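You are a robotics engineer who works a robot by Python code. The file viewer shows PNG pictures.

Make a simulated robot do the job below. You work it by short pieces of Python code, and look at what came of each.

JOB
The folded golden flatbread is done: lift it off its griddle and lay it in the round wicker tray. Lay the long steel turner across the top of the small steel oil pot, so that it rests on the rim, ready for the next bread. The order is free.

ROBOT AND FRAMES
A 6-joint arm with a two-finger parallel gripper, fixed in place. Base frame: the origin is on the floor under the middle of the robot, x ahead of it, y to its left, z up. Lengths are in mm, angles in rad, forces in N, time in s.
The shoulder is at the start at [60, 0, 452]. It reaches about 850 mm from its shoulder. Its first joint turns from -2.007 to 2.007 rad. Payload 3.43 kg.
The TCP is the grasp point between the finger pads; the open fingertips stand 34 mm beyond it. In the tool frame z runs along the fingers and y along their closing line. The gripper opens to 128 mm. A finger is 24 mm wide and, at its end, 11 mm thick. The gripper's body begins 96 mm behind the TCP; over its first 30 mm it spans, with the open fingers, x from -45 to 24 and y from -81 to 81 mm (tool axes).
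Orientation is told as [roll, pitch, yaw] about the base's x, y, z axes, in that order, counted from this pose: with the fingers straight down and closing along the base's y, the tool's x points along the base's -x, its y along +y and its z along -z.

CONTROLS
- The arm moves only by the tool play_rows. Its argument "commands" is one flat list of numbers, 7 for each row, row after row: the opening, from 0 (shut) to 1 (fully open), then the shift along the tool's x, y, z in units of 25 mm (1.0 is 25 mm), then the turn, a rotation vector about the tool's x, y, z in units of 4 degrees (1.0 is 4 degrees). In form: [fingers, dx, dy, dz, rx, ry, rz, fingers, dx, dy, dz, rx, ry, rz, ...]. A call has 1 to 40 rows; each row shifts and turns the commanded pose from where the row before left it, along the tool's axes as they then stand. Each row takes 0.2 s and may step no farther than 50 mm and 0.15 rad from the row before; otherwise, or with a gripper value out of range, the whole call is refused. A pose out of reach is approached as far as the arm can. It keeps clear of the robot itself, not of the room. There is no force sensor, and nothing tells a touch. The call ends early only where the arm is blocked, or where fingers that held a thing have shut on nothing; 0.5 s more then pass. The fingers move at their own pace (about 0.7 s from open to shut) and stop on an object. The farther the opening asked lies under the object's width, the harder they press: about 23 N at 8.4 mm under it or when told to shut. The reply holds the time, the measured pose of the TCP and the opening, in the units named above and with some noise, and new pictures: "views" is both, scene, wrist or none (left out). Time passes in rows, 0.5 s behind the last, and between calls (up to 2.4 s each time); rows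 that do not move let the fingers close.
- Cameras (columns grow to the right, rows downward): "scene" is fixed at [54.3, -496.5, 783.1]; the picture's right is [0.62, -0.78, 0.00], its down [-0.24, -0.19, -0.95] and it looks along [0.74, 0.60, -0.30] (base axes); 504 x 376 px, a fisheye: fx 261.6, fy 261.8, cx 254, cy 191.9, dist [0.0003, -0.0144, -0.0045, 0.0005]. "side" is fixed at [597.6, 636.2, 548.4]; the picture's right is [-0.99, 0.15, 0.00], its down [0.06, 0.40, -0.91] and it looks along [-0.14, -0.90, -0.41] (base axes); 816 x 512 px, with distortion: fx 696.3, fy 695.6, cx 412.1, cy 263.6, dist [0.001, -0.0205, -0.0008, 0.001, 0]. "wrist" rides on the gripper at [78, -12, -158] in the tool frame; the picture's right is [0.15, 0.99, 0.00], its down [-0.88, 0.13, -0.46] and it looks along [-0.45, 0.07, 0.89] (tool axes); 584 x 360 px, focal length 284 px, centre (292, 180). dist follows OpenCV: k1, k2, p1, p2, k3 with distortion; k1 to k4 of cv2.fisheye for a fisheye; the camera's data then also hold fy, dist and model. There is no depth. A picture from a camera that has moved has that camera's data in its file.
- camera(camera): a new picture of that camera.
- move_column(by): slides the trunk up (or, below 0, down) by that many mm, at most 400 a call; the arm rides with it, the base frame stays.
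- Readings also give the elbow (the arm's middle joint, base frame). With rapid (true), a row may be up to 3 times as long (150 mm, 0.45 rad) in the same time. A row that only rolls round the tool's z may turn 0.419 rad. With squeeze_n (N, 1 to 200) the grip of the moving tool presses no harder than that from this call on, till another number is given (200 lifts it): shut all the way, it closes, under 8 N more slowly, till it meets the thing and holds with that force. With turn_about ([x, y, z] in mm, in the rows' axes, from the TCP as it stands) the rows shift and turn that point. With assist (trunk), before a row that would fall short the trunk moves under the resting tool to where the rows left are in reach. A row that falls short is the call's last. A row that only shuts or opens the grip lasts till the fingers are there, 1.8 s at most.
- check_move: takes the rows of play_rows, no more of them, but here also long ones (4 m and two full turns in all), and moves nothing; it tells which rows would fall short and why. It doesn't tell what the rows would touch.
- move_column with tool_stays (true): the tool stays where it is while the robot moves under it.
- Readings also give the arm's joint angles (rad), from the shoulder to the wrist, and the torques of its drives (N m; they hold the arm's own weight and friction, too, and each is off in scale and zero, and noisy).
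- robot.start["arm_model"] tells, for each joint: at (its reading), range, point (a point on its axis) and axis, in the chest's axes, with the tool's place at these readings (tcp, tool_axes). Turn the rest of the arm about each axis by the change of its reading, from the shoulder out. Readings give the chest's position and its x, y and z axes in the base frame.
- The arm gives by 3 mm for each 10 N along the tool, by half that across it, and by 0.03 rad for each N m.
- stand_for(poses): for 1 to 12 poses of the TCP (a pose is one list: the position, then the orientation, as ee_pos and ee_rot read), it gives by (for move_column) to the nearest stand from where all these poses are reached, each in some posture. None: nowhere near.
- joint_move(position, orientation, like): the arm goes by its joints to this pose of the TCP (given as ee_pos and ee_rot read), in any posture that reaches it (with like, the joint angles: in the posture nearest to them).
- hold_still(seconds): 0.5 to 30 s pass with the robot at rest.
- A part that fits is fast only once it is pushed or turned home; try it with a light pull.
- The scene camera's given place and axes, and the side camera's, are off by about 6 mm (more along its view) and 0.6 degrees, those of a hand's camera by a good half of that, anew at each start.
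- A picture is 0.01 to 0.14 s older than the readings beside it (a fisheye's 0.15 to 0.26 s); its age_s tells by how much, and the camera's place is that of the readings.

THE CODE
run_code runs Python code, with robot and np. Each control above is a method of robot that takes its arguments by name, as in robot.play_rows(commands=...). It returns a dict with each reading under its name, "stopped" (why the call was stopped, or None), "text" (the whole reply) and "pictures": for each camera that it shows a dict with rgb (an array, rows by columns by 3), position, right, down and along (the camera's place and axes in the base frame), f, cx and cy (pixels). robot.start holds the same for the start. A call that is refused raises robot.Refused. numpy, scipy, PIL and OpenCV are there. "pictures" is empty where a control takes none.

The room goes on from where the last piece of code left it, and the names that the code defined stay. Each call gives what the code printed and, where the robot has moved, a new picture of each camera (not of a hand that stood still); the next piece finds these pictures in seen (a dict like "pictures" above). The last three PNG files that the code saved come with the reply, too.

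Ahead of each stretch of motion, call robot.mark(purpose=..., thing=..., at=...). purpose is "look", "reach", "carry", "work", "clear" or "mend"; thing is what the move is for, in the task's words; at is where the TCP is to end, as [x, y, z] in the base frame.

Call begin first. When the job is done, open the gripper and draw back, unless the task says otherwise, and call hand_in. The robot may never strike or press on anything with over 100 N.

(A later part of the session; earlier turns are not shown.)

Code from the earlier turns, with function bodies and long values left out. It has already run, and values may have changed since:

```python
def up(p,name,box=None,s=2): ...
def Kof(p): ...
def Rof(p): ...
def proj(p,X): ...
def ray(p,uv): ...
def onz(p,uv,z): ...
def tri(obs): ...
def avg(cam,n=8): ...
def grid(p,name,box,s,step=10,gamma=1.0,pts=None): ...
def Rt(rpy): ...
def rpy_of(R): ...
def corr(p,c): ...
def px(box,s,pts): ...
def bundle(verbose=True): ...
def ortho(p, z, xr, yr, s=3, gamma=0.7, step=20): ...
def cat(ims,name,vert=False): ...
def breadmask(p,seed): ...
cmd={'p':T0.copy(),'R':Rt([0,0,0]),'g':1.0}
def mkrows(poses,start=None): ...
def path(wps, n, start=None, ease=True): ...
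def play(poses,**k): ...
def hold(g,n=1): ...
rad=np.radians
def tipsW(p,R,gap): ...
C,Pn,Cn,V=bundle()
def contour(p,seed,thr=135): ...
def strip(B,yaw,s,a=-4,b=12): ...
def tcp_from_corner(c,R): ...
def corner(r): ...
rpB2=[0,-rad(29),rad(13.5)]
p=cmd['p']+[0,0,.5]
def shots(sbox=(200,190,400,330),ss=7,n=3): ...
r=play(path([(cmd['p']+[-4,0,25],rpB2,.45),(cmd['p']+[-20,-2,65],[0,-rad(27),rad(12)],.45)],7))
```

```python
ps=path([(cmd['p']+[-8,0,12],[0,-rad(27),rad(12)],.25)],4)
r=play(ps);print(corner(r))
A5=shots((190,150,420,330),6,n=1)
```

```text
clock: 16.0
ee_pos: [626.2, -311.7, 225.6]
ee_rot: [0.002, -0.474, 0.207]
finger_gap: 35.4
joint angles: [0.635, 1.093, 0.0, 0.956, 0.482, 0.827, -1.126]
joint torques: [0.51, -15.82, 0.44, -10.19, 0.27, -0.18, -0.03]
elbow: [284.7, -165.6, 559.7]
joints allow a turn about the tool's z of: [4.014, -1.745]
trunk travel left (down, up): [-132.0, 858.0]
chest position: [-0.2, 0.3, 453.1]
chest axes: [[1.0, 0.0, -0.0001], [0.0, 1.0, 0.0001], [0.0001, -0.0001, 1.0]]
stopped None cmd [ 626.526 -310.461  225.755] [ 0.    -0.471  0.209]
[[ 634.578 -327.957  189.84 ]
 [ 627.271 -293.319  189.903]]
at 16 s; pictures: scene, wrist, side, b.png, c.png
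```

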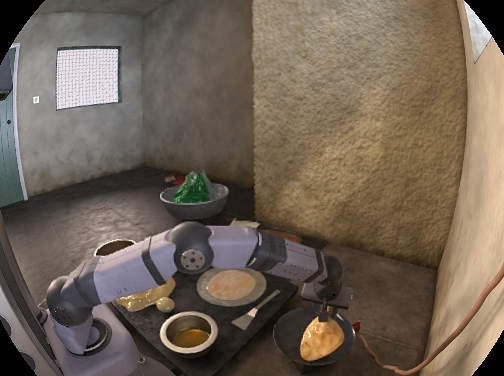

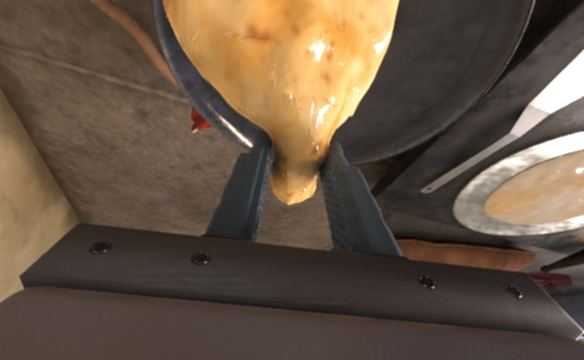

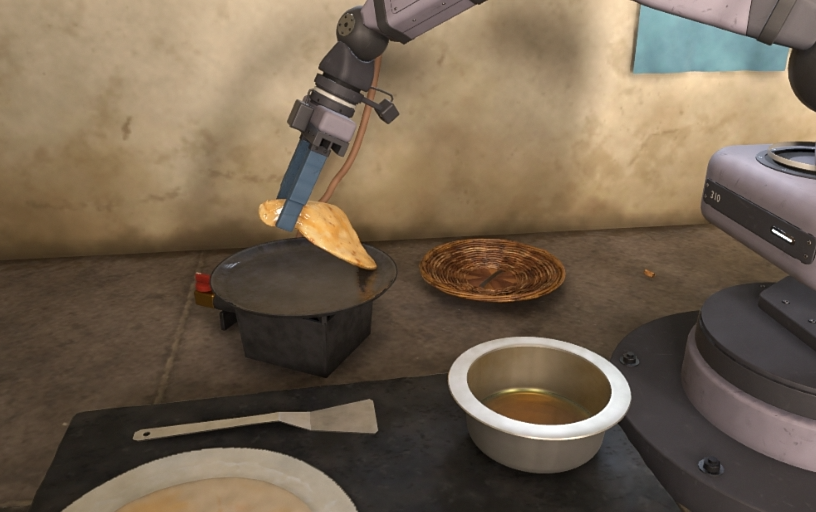

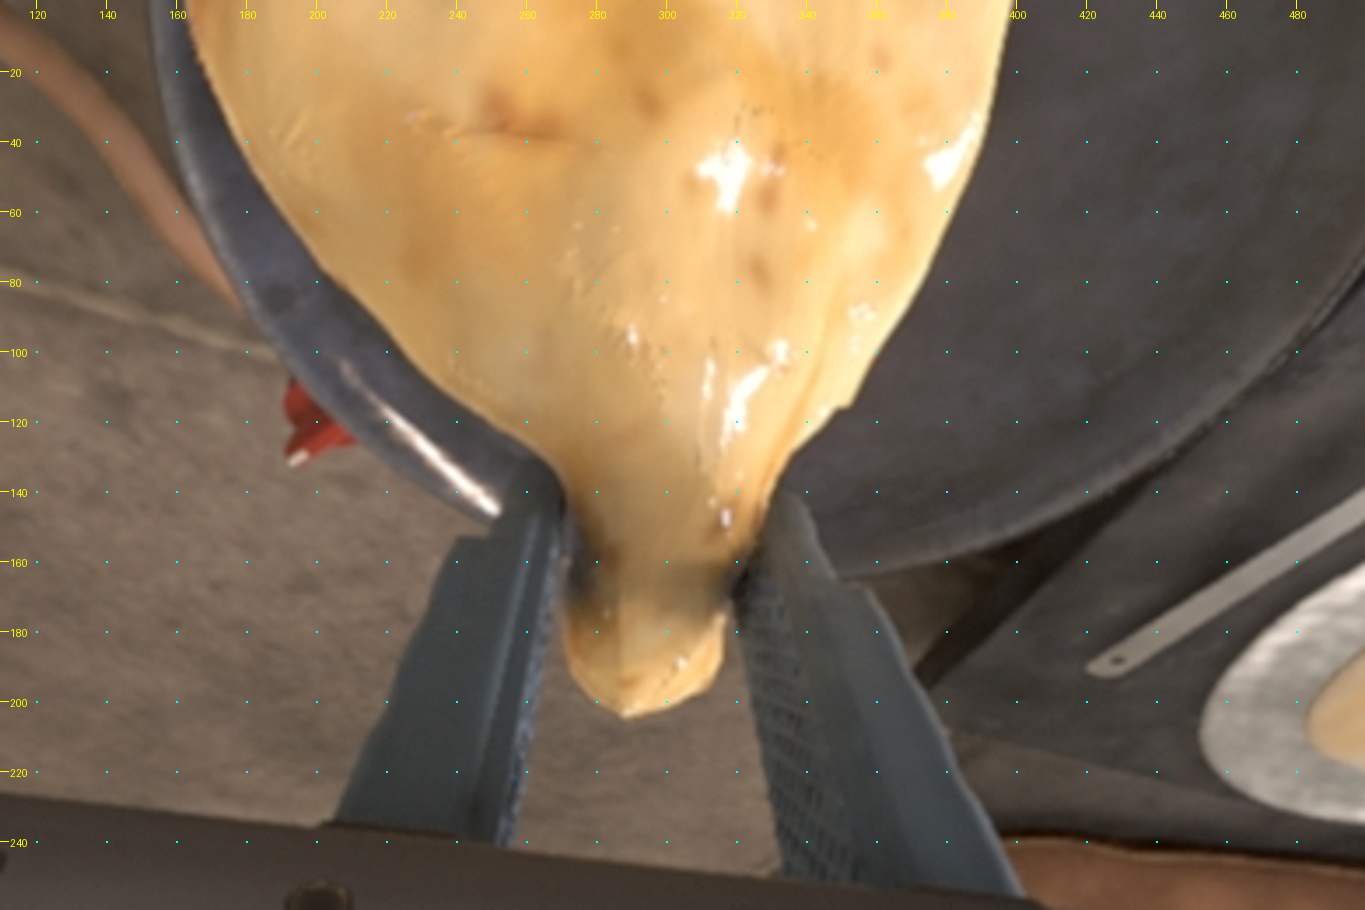

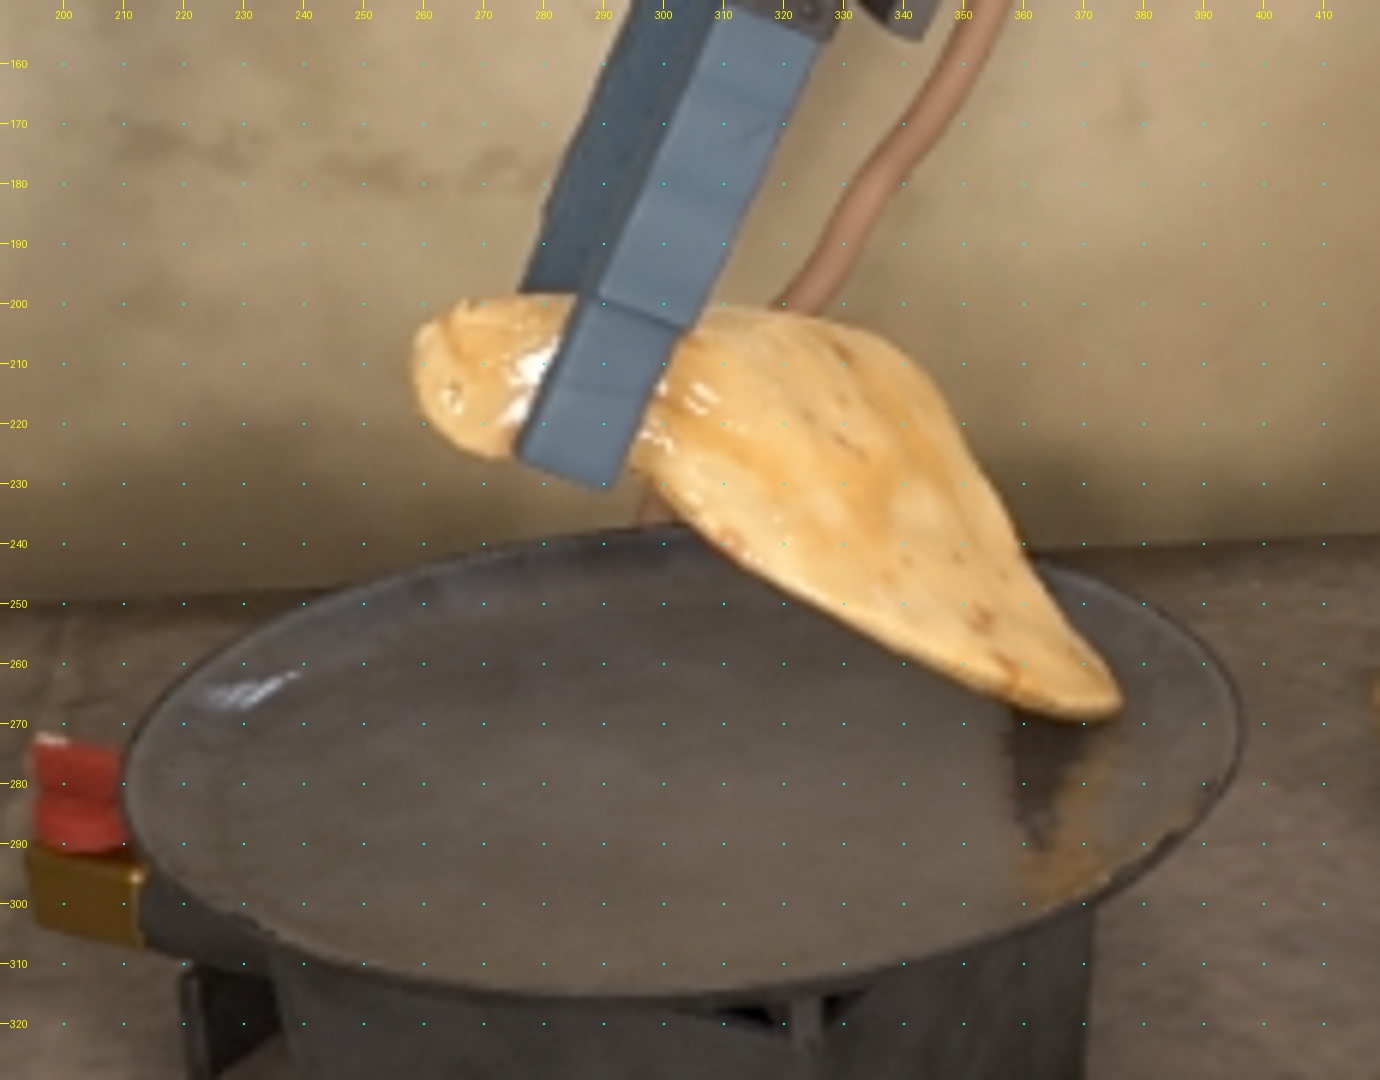

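```python
r=play(path([([615,-314,265],[0,-rad(25),rad(10)],.25),([590,-328,305],[0,-rad(22),rad(6)],.25)],7));print(corner(r))
A6=shots((190,100,440,330),5,n=1)
```

```text
clock: 17.9
ee_pos: [589.8, -329.5, 305.5]
ee_rot: [-0.001, -0.387, 0.106]
finger_gap: 32.6
joint angles: [0.661, 0.908, 0.0, 1.011, 0.323, 0.963, -0.918]
joint torques: [0.54, -15.16, 0.48, -10.9, 0.31, -0.23, -0.03]
elbow: [260.6, -154.0, 608.0]
joints allow a turn about the tool's z of: [3.84, -2.094]
trunk travel left (down, up): [-132.0, 858.0]
chest position: [-0.2, 0.3, 453.1]
chest axes: [[1.0, 0.0, 0.0], [0.0, 1.0, 0.0], [0.0, 0.0, 1.0]]
stopped None cmd [ 590. -328.  305.] [ 0.    -0.384  0.105]
[[ 593.232 -345.561  269.501]
 [ 589.795 -313.143  269.47 ]]
at 18 s; pictures: scene, wrist, side, b.png, c.png
```

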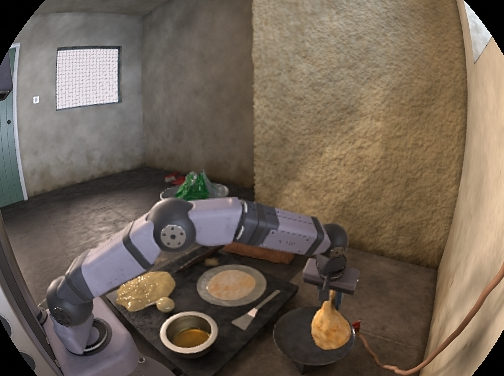

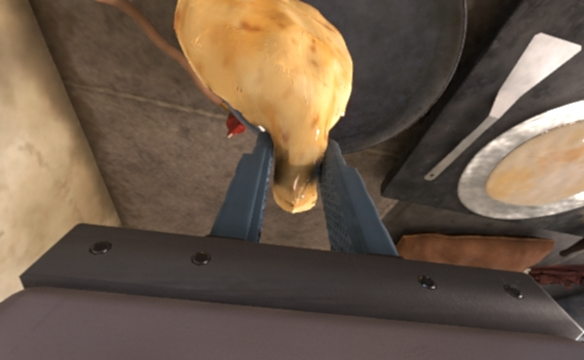

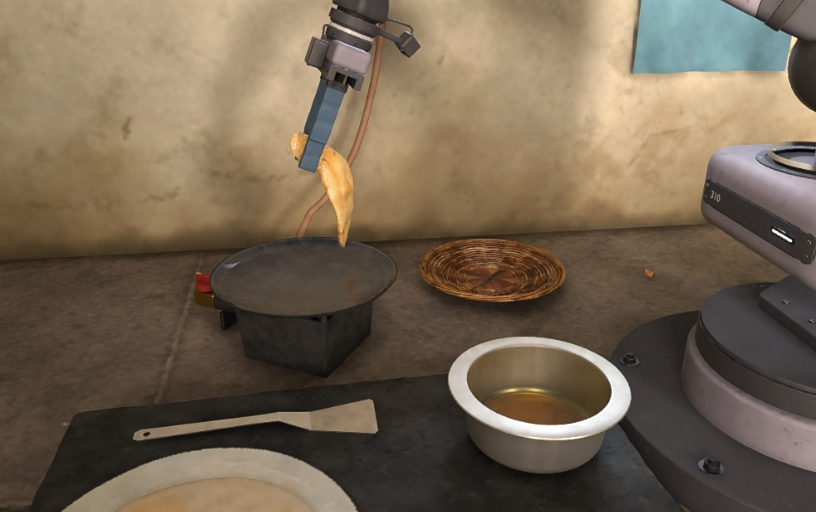

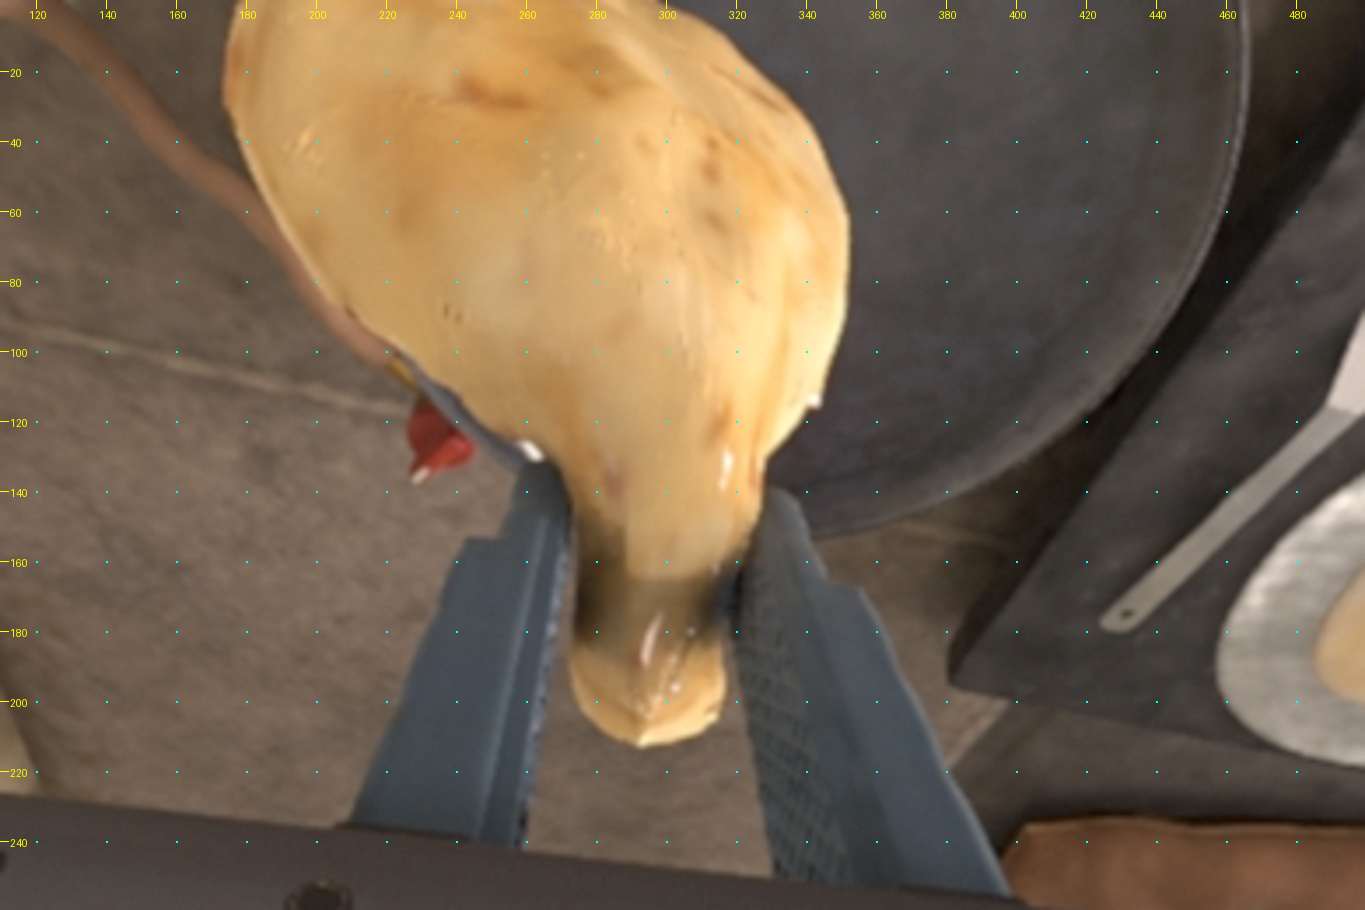

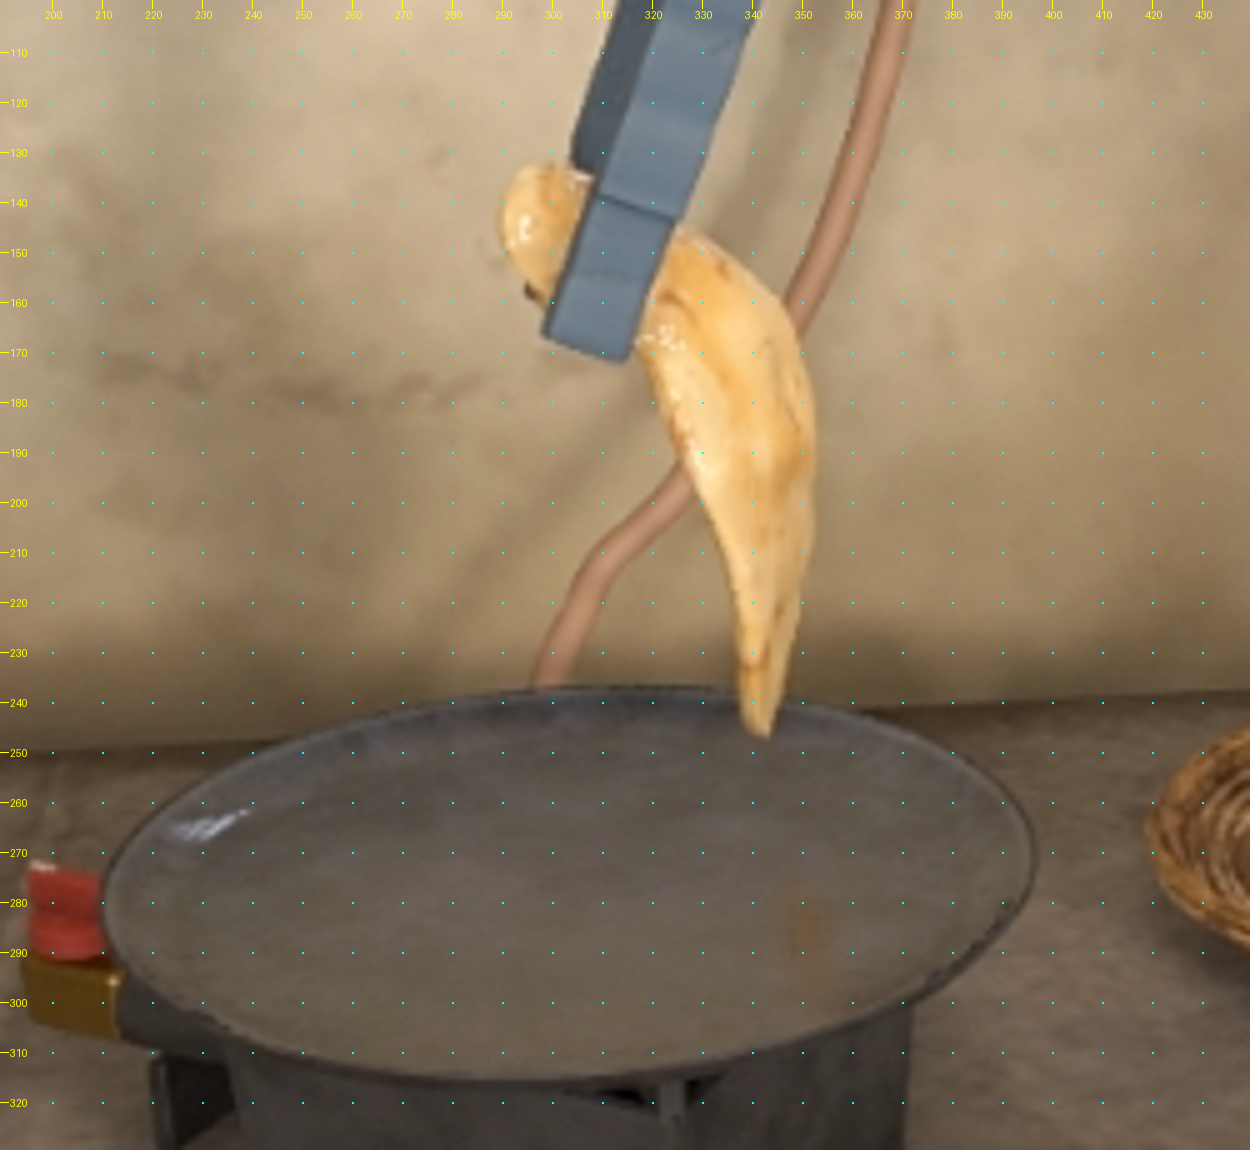

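```python
A7=shots((190,100,440,330),5,n=1)
s7=avg('scene',2);grid(s7,'a.png',(280,260,380,376),9,gamma=.8)
d=ray(V['sd'],(342,247))[0]
for y in(-300,-320,-340):
    X=V['sd']['position']+d*(y-V['sd']['position'][1])/d[1];print(X,proj(V['sc'],X),proj(corr(A7['wrist'],C['wrist']),X))
```

```text
[ 553.673 -300.     155.889] [[308.769 337.626]] [[347.117  26.102]]
[ 552.766 -320.     147.536] [[314.061 342.01 ]] [[325.463  15.009]]
[ 551.86  -340.     139.182] [[319.35  346.341]] [[304.122   4.075]]
at 18 s; pictures: b.png, c.png, a.png
```

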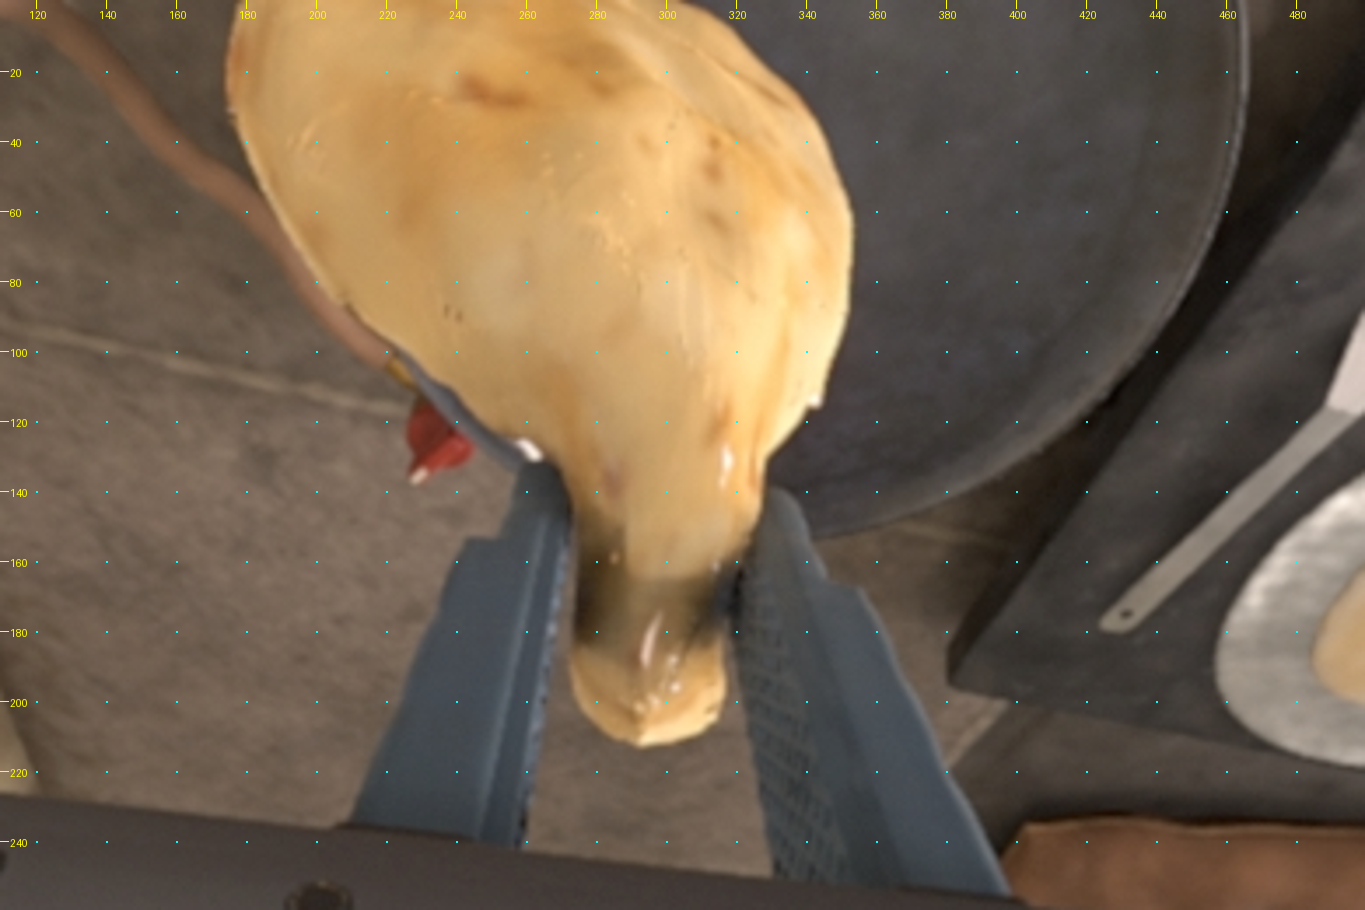

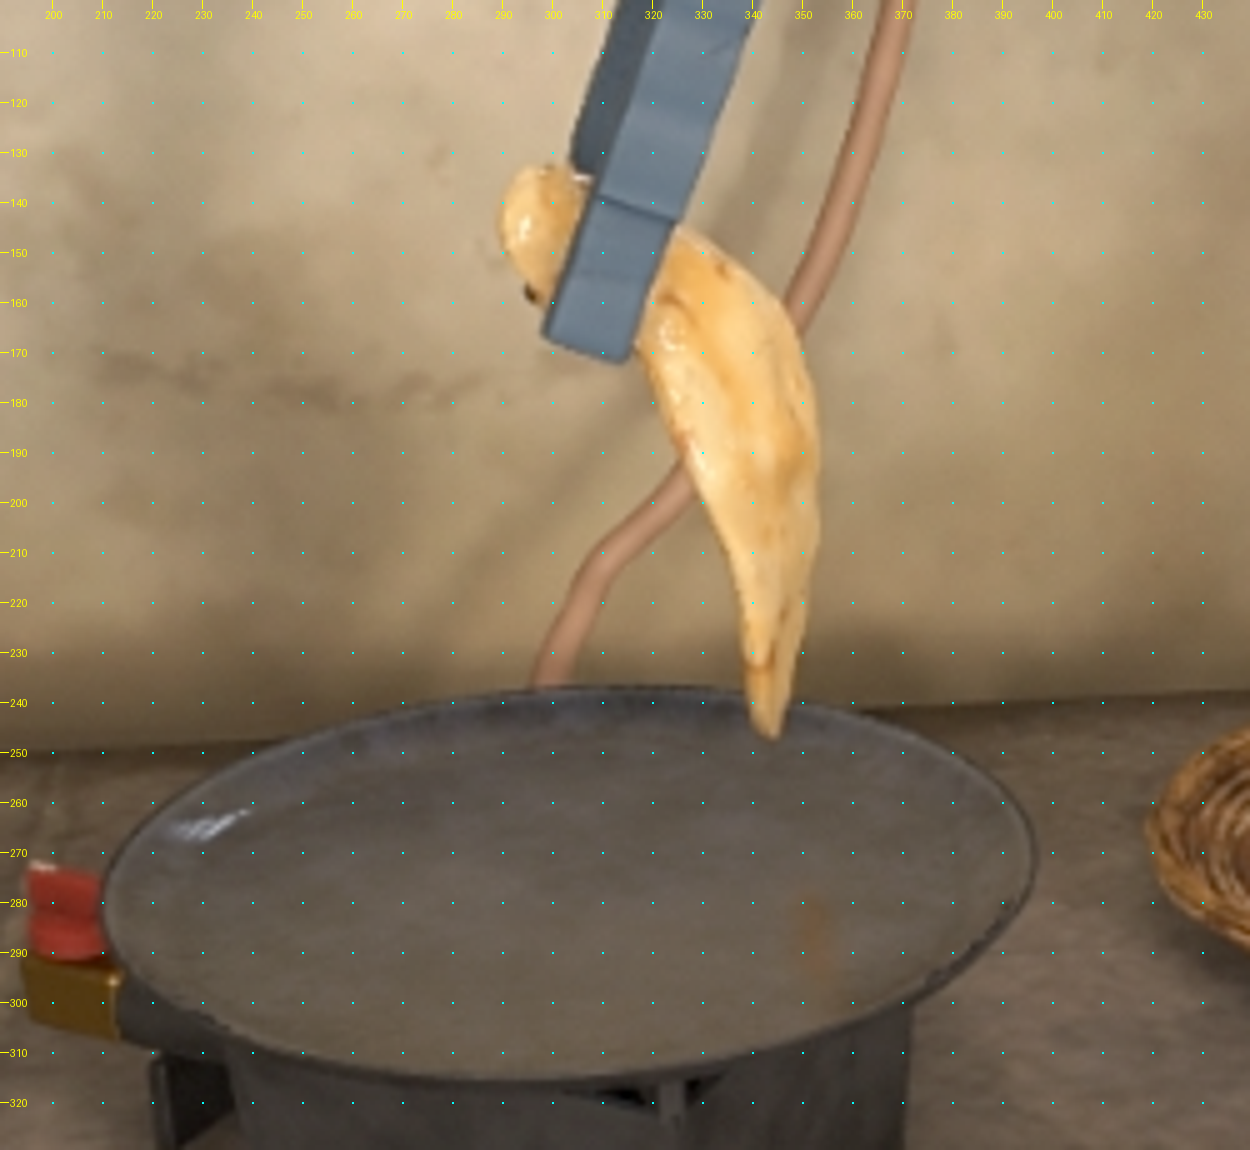

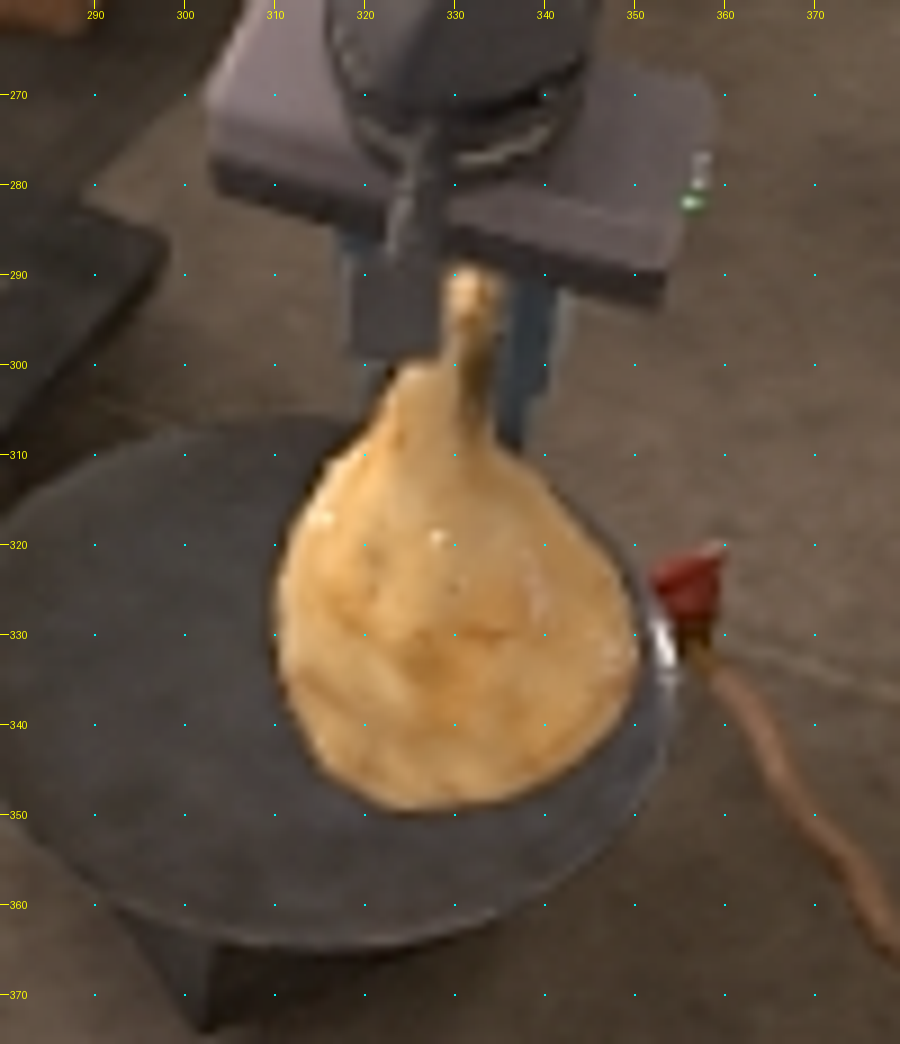

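```python
yT=rad(-20);uT=np.array([np.cos(yT),np.sin(yT),0]);vT=np.array([-uT[1],uT[0],0]);cT=np.r_[Cn['tray'][:2],0]
pH=cT-uT*38+vT*8+[0,0,203]
ps=path([([540,-360,317],[0,-rad(23),rad(2)],.2),([420,-425,310],[0,-rad(26),rad(-8)],.2),([290,-455,262],[0,-rad(30),rad(-17)],.2),(pH,[0,-rad(32),yT],.2)],18)
t=robot.check_move(commands=mkrows(ps))['text'];print(t)
if t.startswith('every'):
    r=play(ps)
    A8=shots((380,110,620,330),5,n=1)
```

```text
every row is in reach
clock: 22.4
ee_pos: [242.4, -461.5, 202.3]
ee_rot: [-0.005, -0.555, -0.344]
finger_gap: 27.3
joint angles: [1.429, 0.731, 0.0, 1.831, 1.068, 0.559, -2.011]
joint torques: [0.61, -12.04, 0.43, -7.97, 0.32, 0.4, -0.03]
elbow: [93.5, -223.8, 650.0]
joints allow a turn about the tool's z of: [5.061, -0.873]
trunk travel left (down, up): [-132.0, 858.0]
chest position: [-0.2, 0.3, 453.1]
chest axes: [[1.0, 0.0, 0.0], [0.0, 1.0, 0.0001], [0.0, -0.0001, 1.0]]
stopped None cmd [ 243.525 -459.741  203.   ] [-0.    -0.559 -0.349]
at 22 s; pictures: scene, wrist, side, b.png, c.png
```

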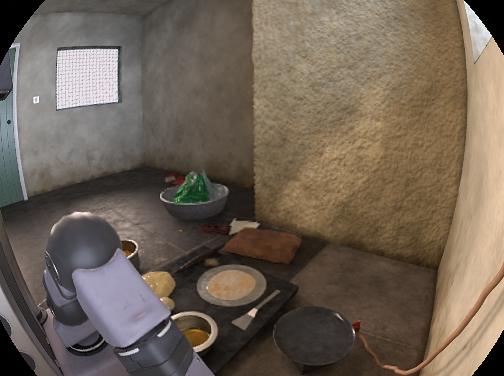

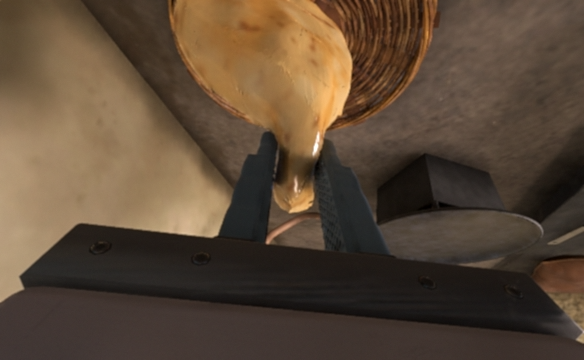

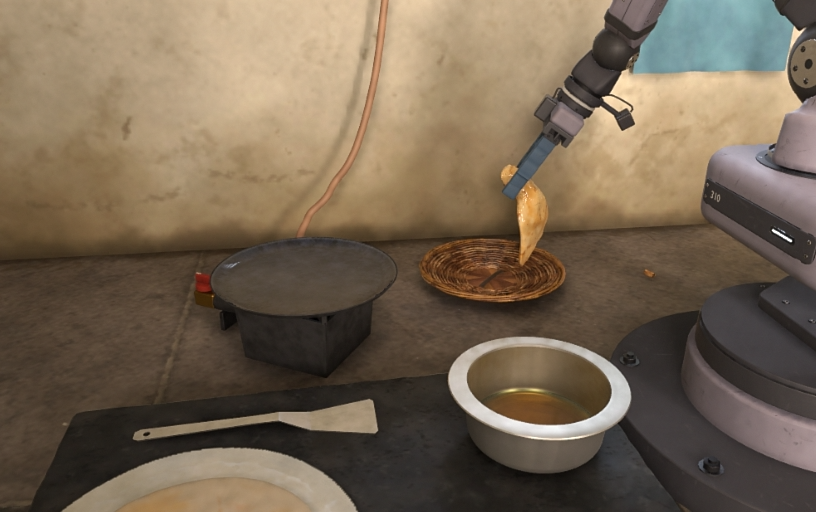

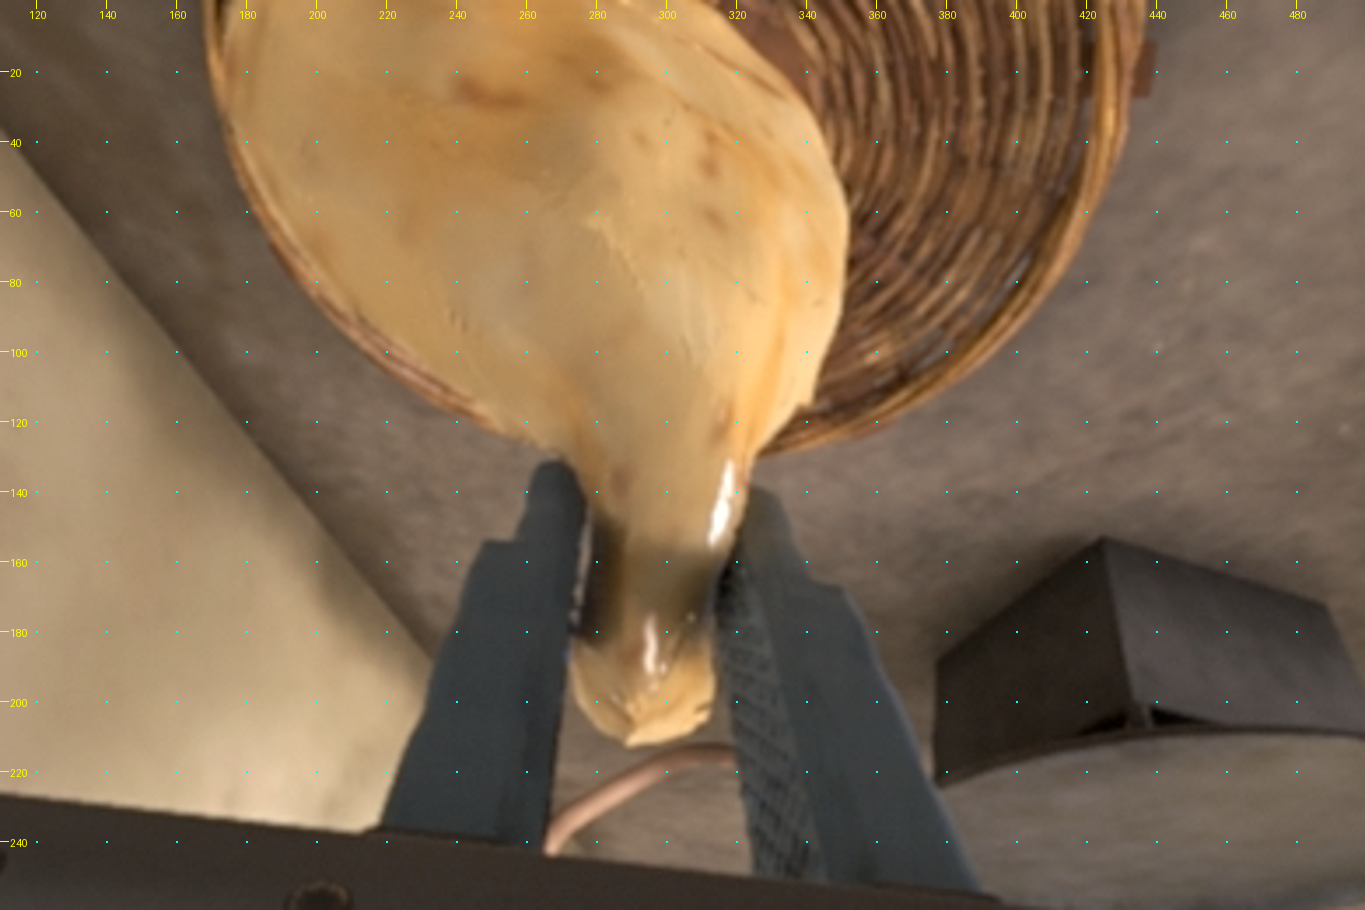

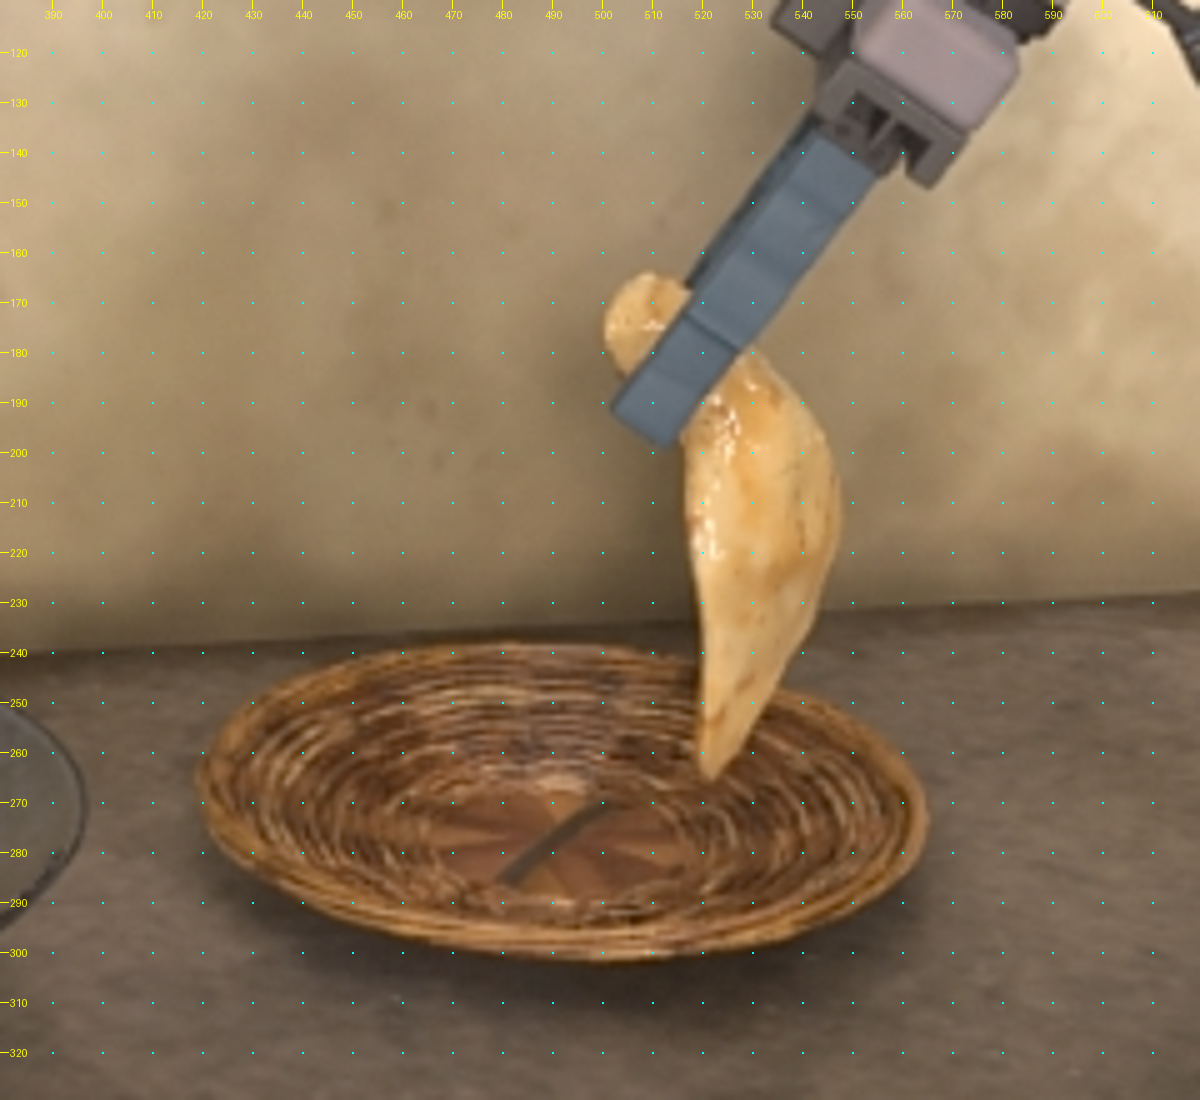

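```python
def TP(u,v,z): return cT+uT*u+vT*v+[0,0,z]
ps=path([(TP(-42,8,186),[0,-rad(17),yT],.2),(TP(-38,7,171),[0,-rad(11),yT],.2),(TP(-12,5,156),[0,-rad(7),yT],.2)],9)
print(robot.check_move(commands=mkrows(ps))['text'])
r=play(ps)
A8=shots((380,110,620,330),5,n=1)
```

```text
every row is in reach
clock: 24.7
ee_pos: [266.6, -472.3, 155.0]
ee_rot: [0.001, -0.121, -0.348]
finger_gap: 26.7
joint angles: [1.201, 0.939, 0.0, 1.44, 0.147, 0.686, -0.965]
joint torques: [0.52, -14.21, 0.25, -8.28, 0.18, -0.14, -0.01]
elbow: [156.1, -243.7, 601.3]
joints allow a turn about the tool's z of: [3.84, -1.92]
trunk travel left (down, up): [-132.0, 858.0]
chest position: [-0.2, 0.3, 453.1]
chest axes: [[1.0, 0.0, 0.0], [0.0, 1.0, 0.0], [0.0, 0.0, 1.0]]
stopped None cmd [ 266.931 -471.452  156.   ] [ 0.    -0.122 -0.349]
at 25 s; pictures: scene, wrist, side, b.png, c.png
```

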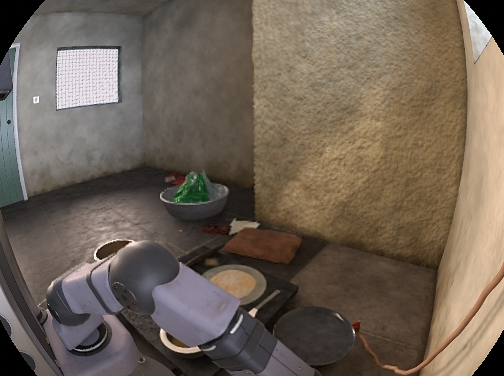

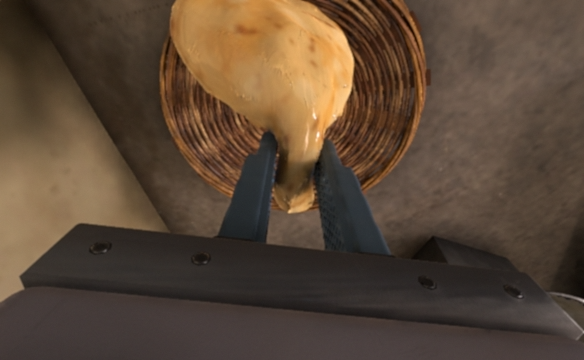

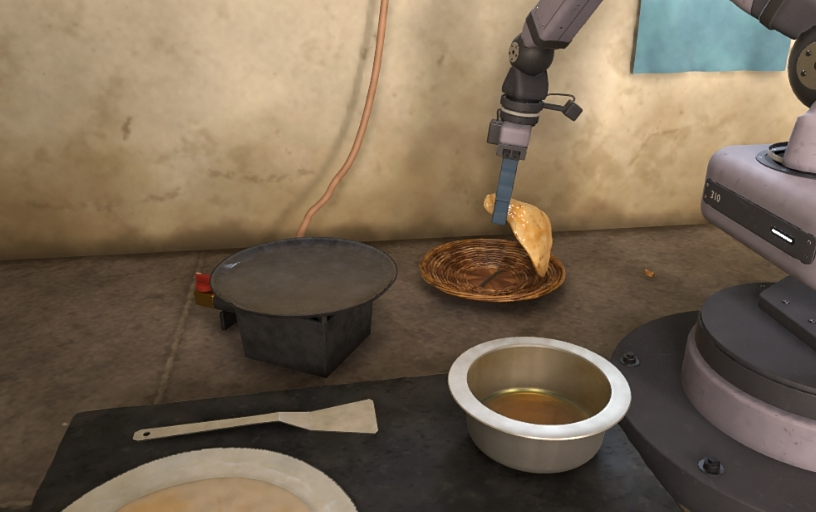

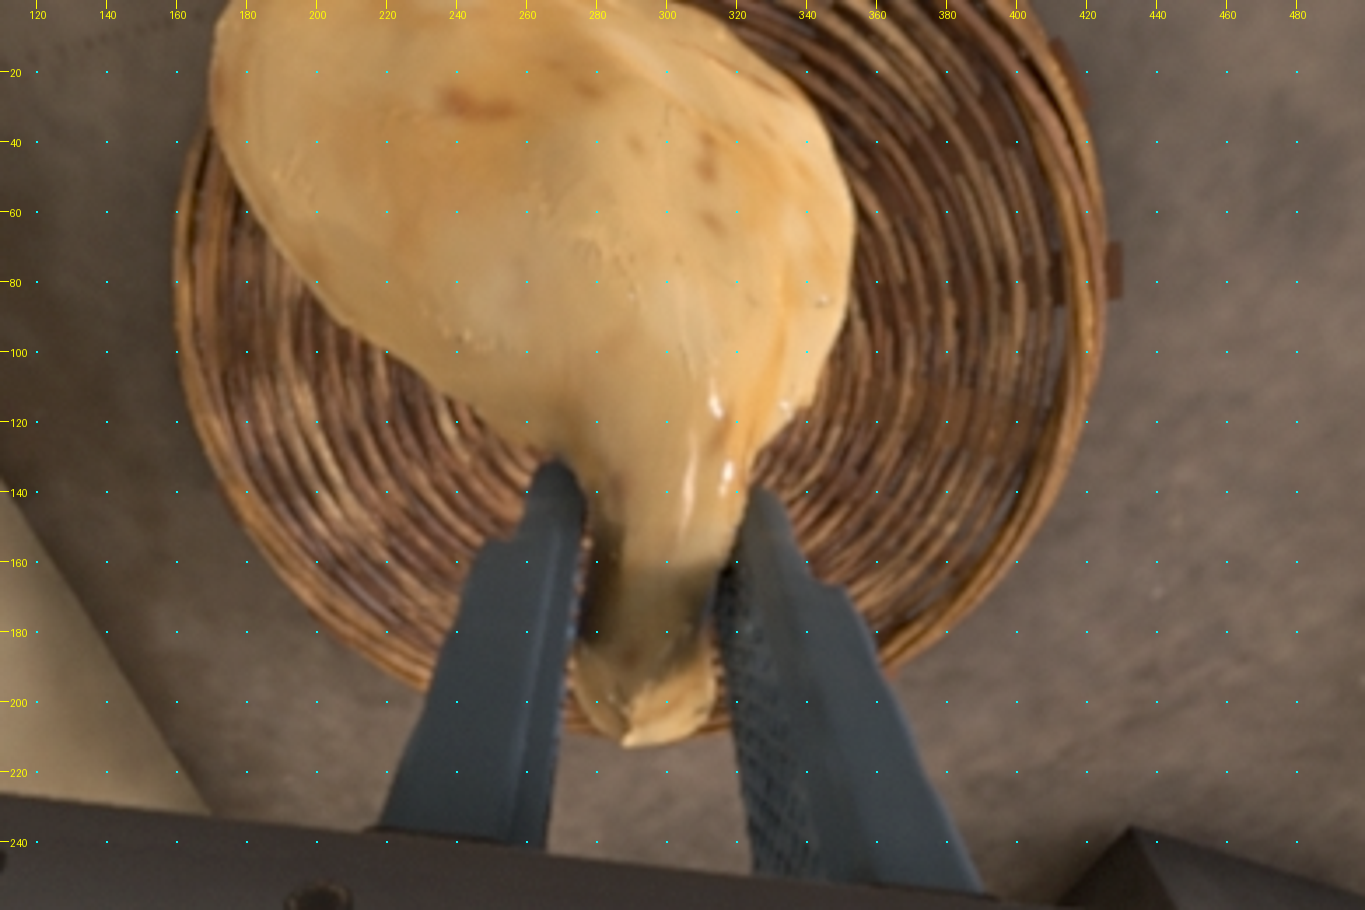

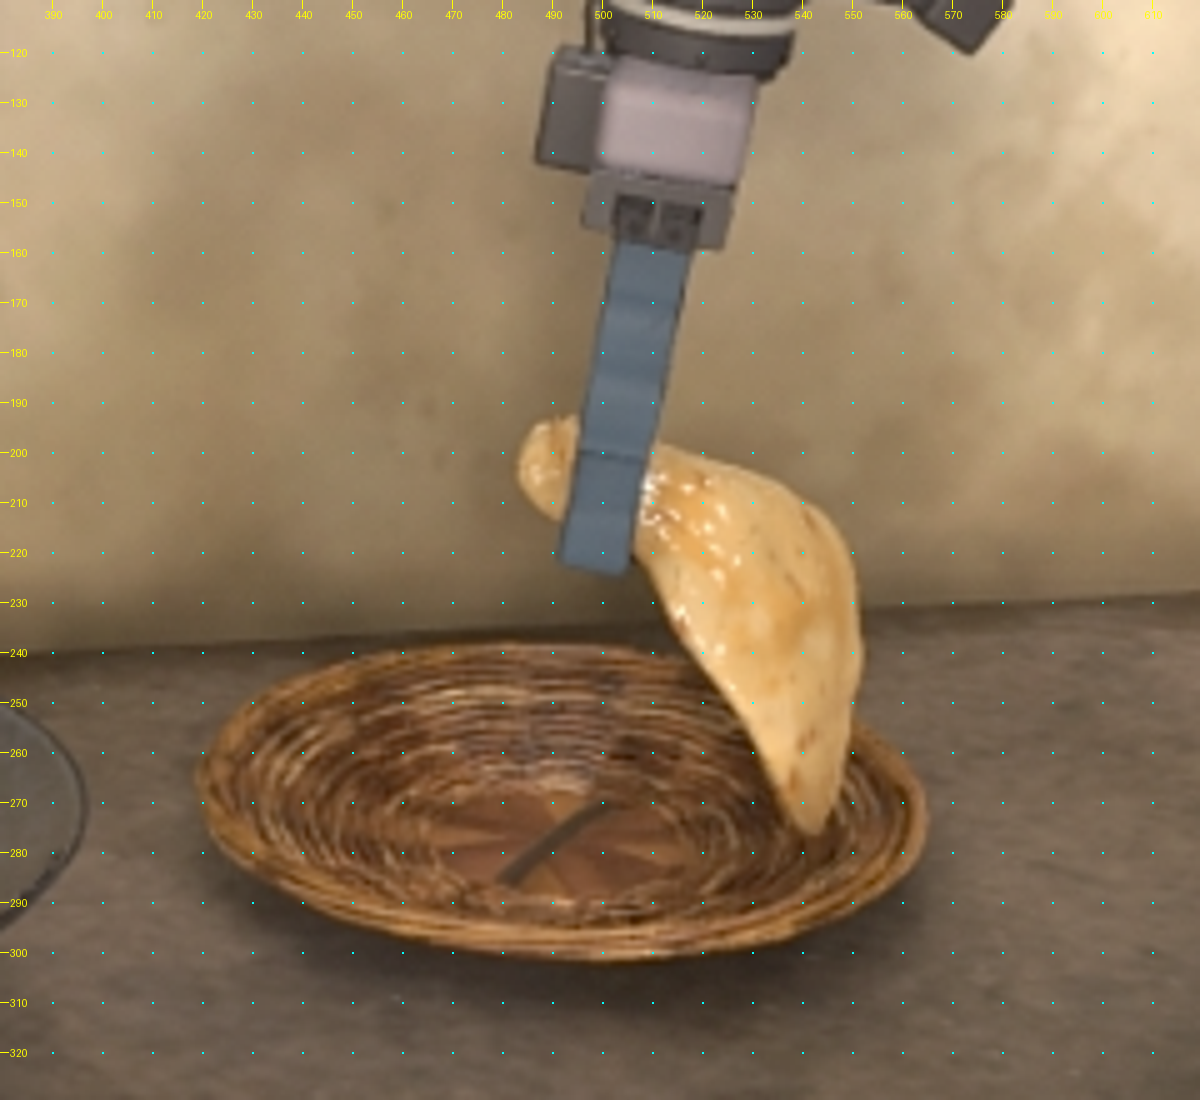

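```python
ps=path([(TP(30,4,123),[0,-rad(2),yT],.2),(TP(54,3,88),[0,-rad(1),yT],.2),(TP(64,2,58),[0,-rad(3),yT],.2)],10)
t=robot.check_move(commands=mkrows(ps))['text'];print(t)
if t.startswith('every'):
    r=play(ps)
    A8=shots((380,150,620,330),6,n=1)
```

```text
every row is in reach
clock: 26.9
ee_pos: [336.2, -501.7, 56.8]
ee_rot: [-0.001, -0.048, -0.347]
finger_gap: 26.7
joint angles: [1.079, 1.426, 0.0, 0.785, 0.038, 0.895, -0.756]
joint torques: [0.74, -16.39, 0.54, -8.64, 0.08, 0.01, -0.02]
elbow: [201.2, -262.1, 458.7]
joints allow a turn about the tool's z of: [3.665, -2.269]
trunk travel left (down, up): [-132.0, 858.0]
chest position: [-0.2, 0.3, 453.1]
chest axes: [[1.0, 0.0, -0.0001], [0.0, 1.0, 0.0001], [0.0001, -0.0001, 1.0]]
stopped None cmd [ 337.321 -500.265   58.   ] [-0.    -0.052 -0.349]
at 27 s; pictures: scene, wrist, side, b.png, c.png
```

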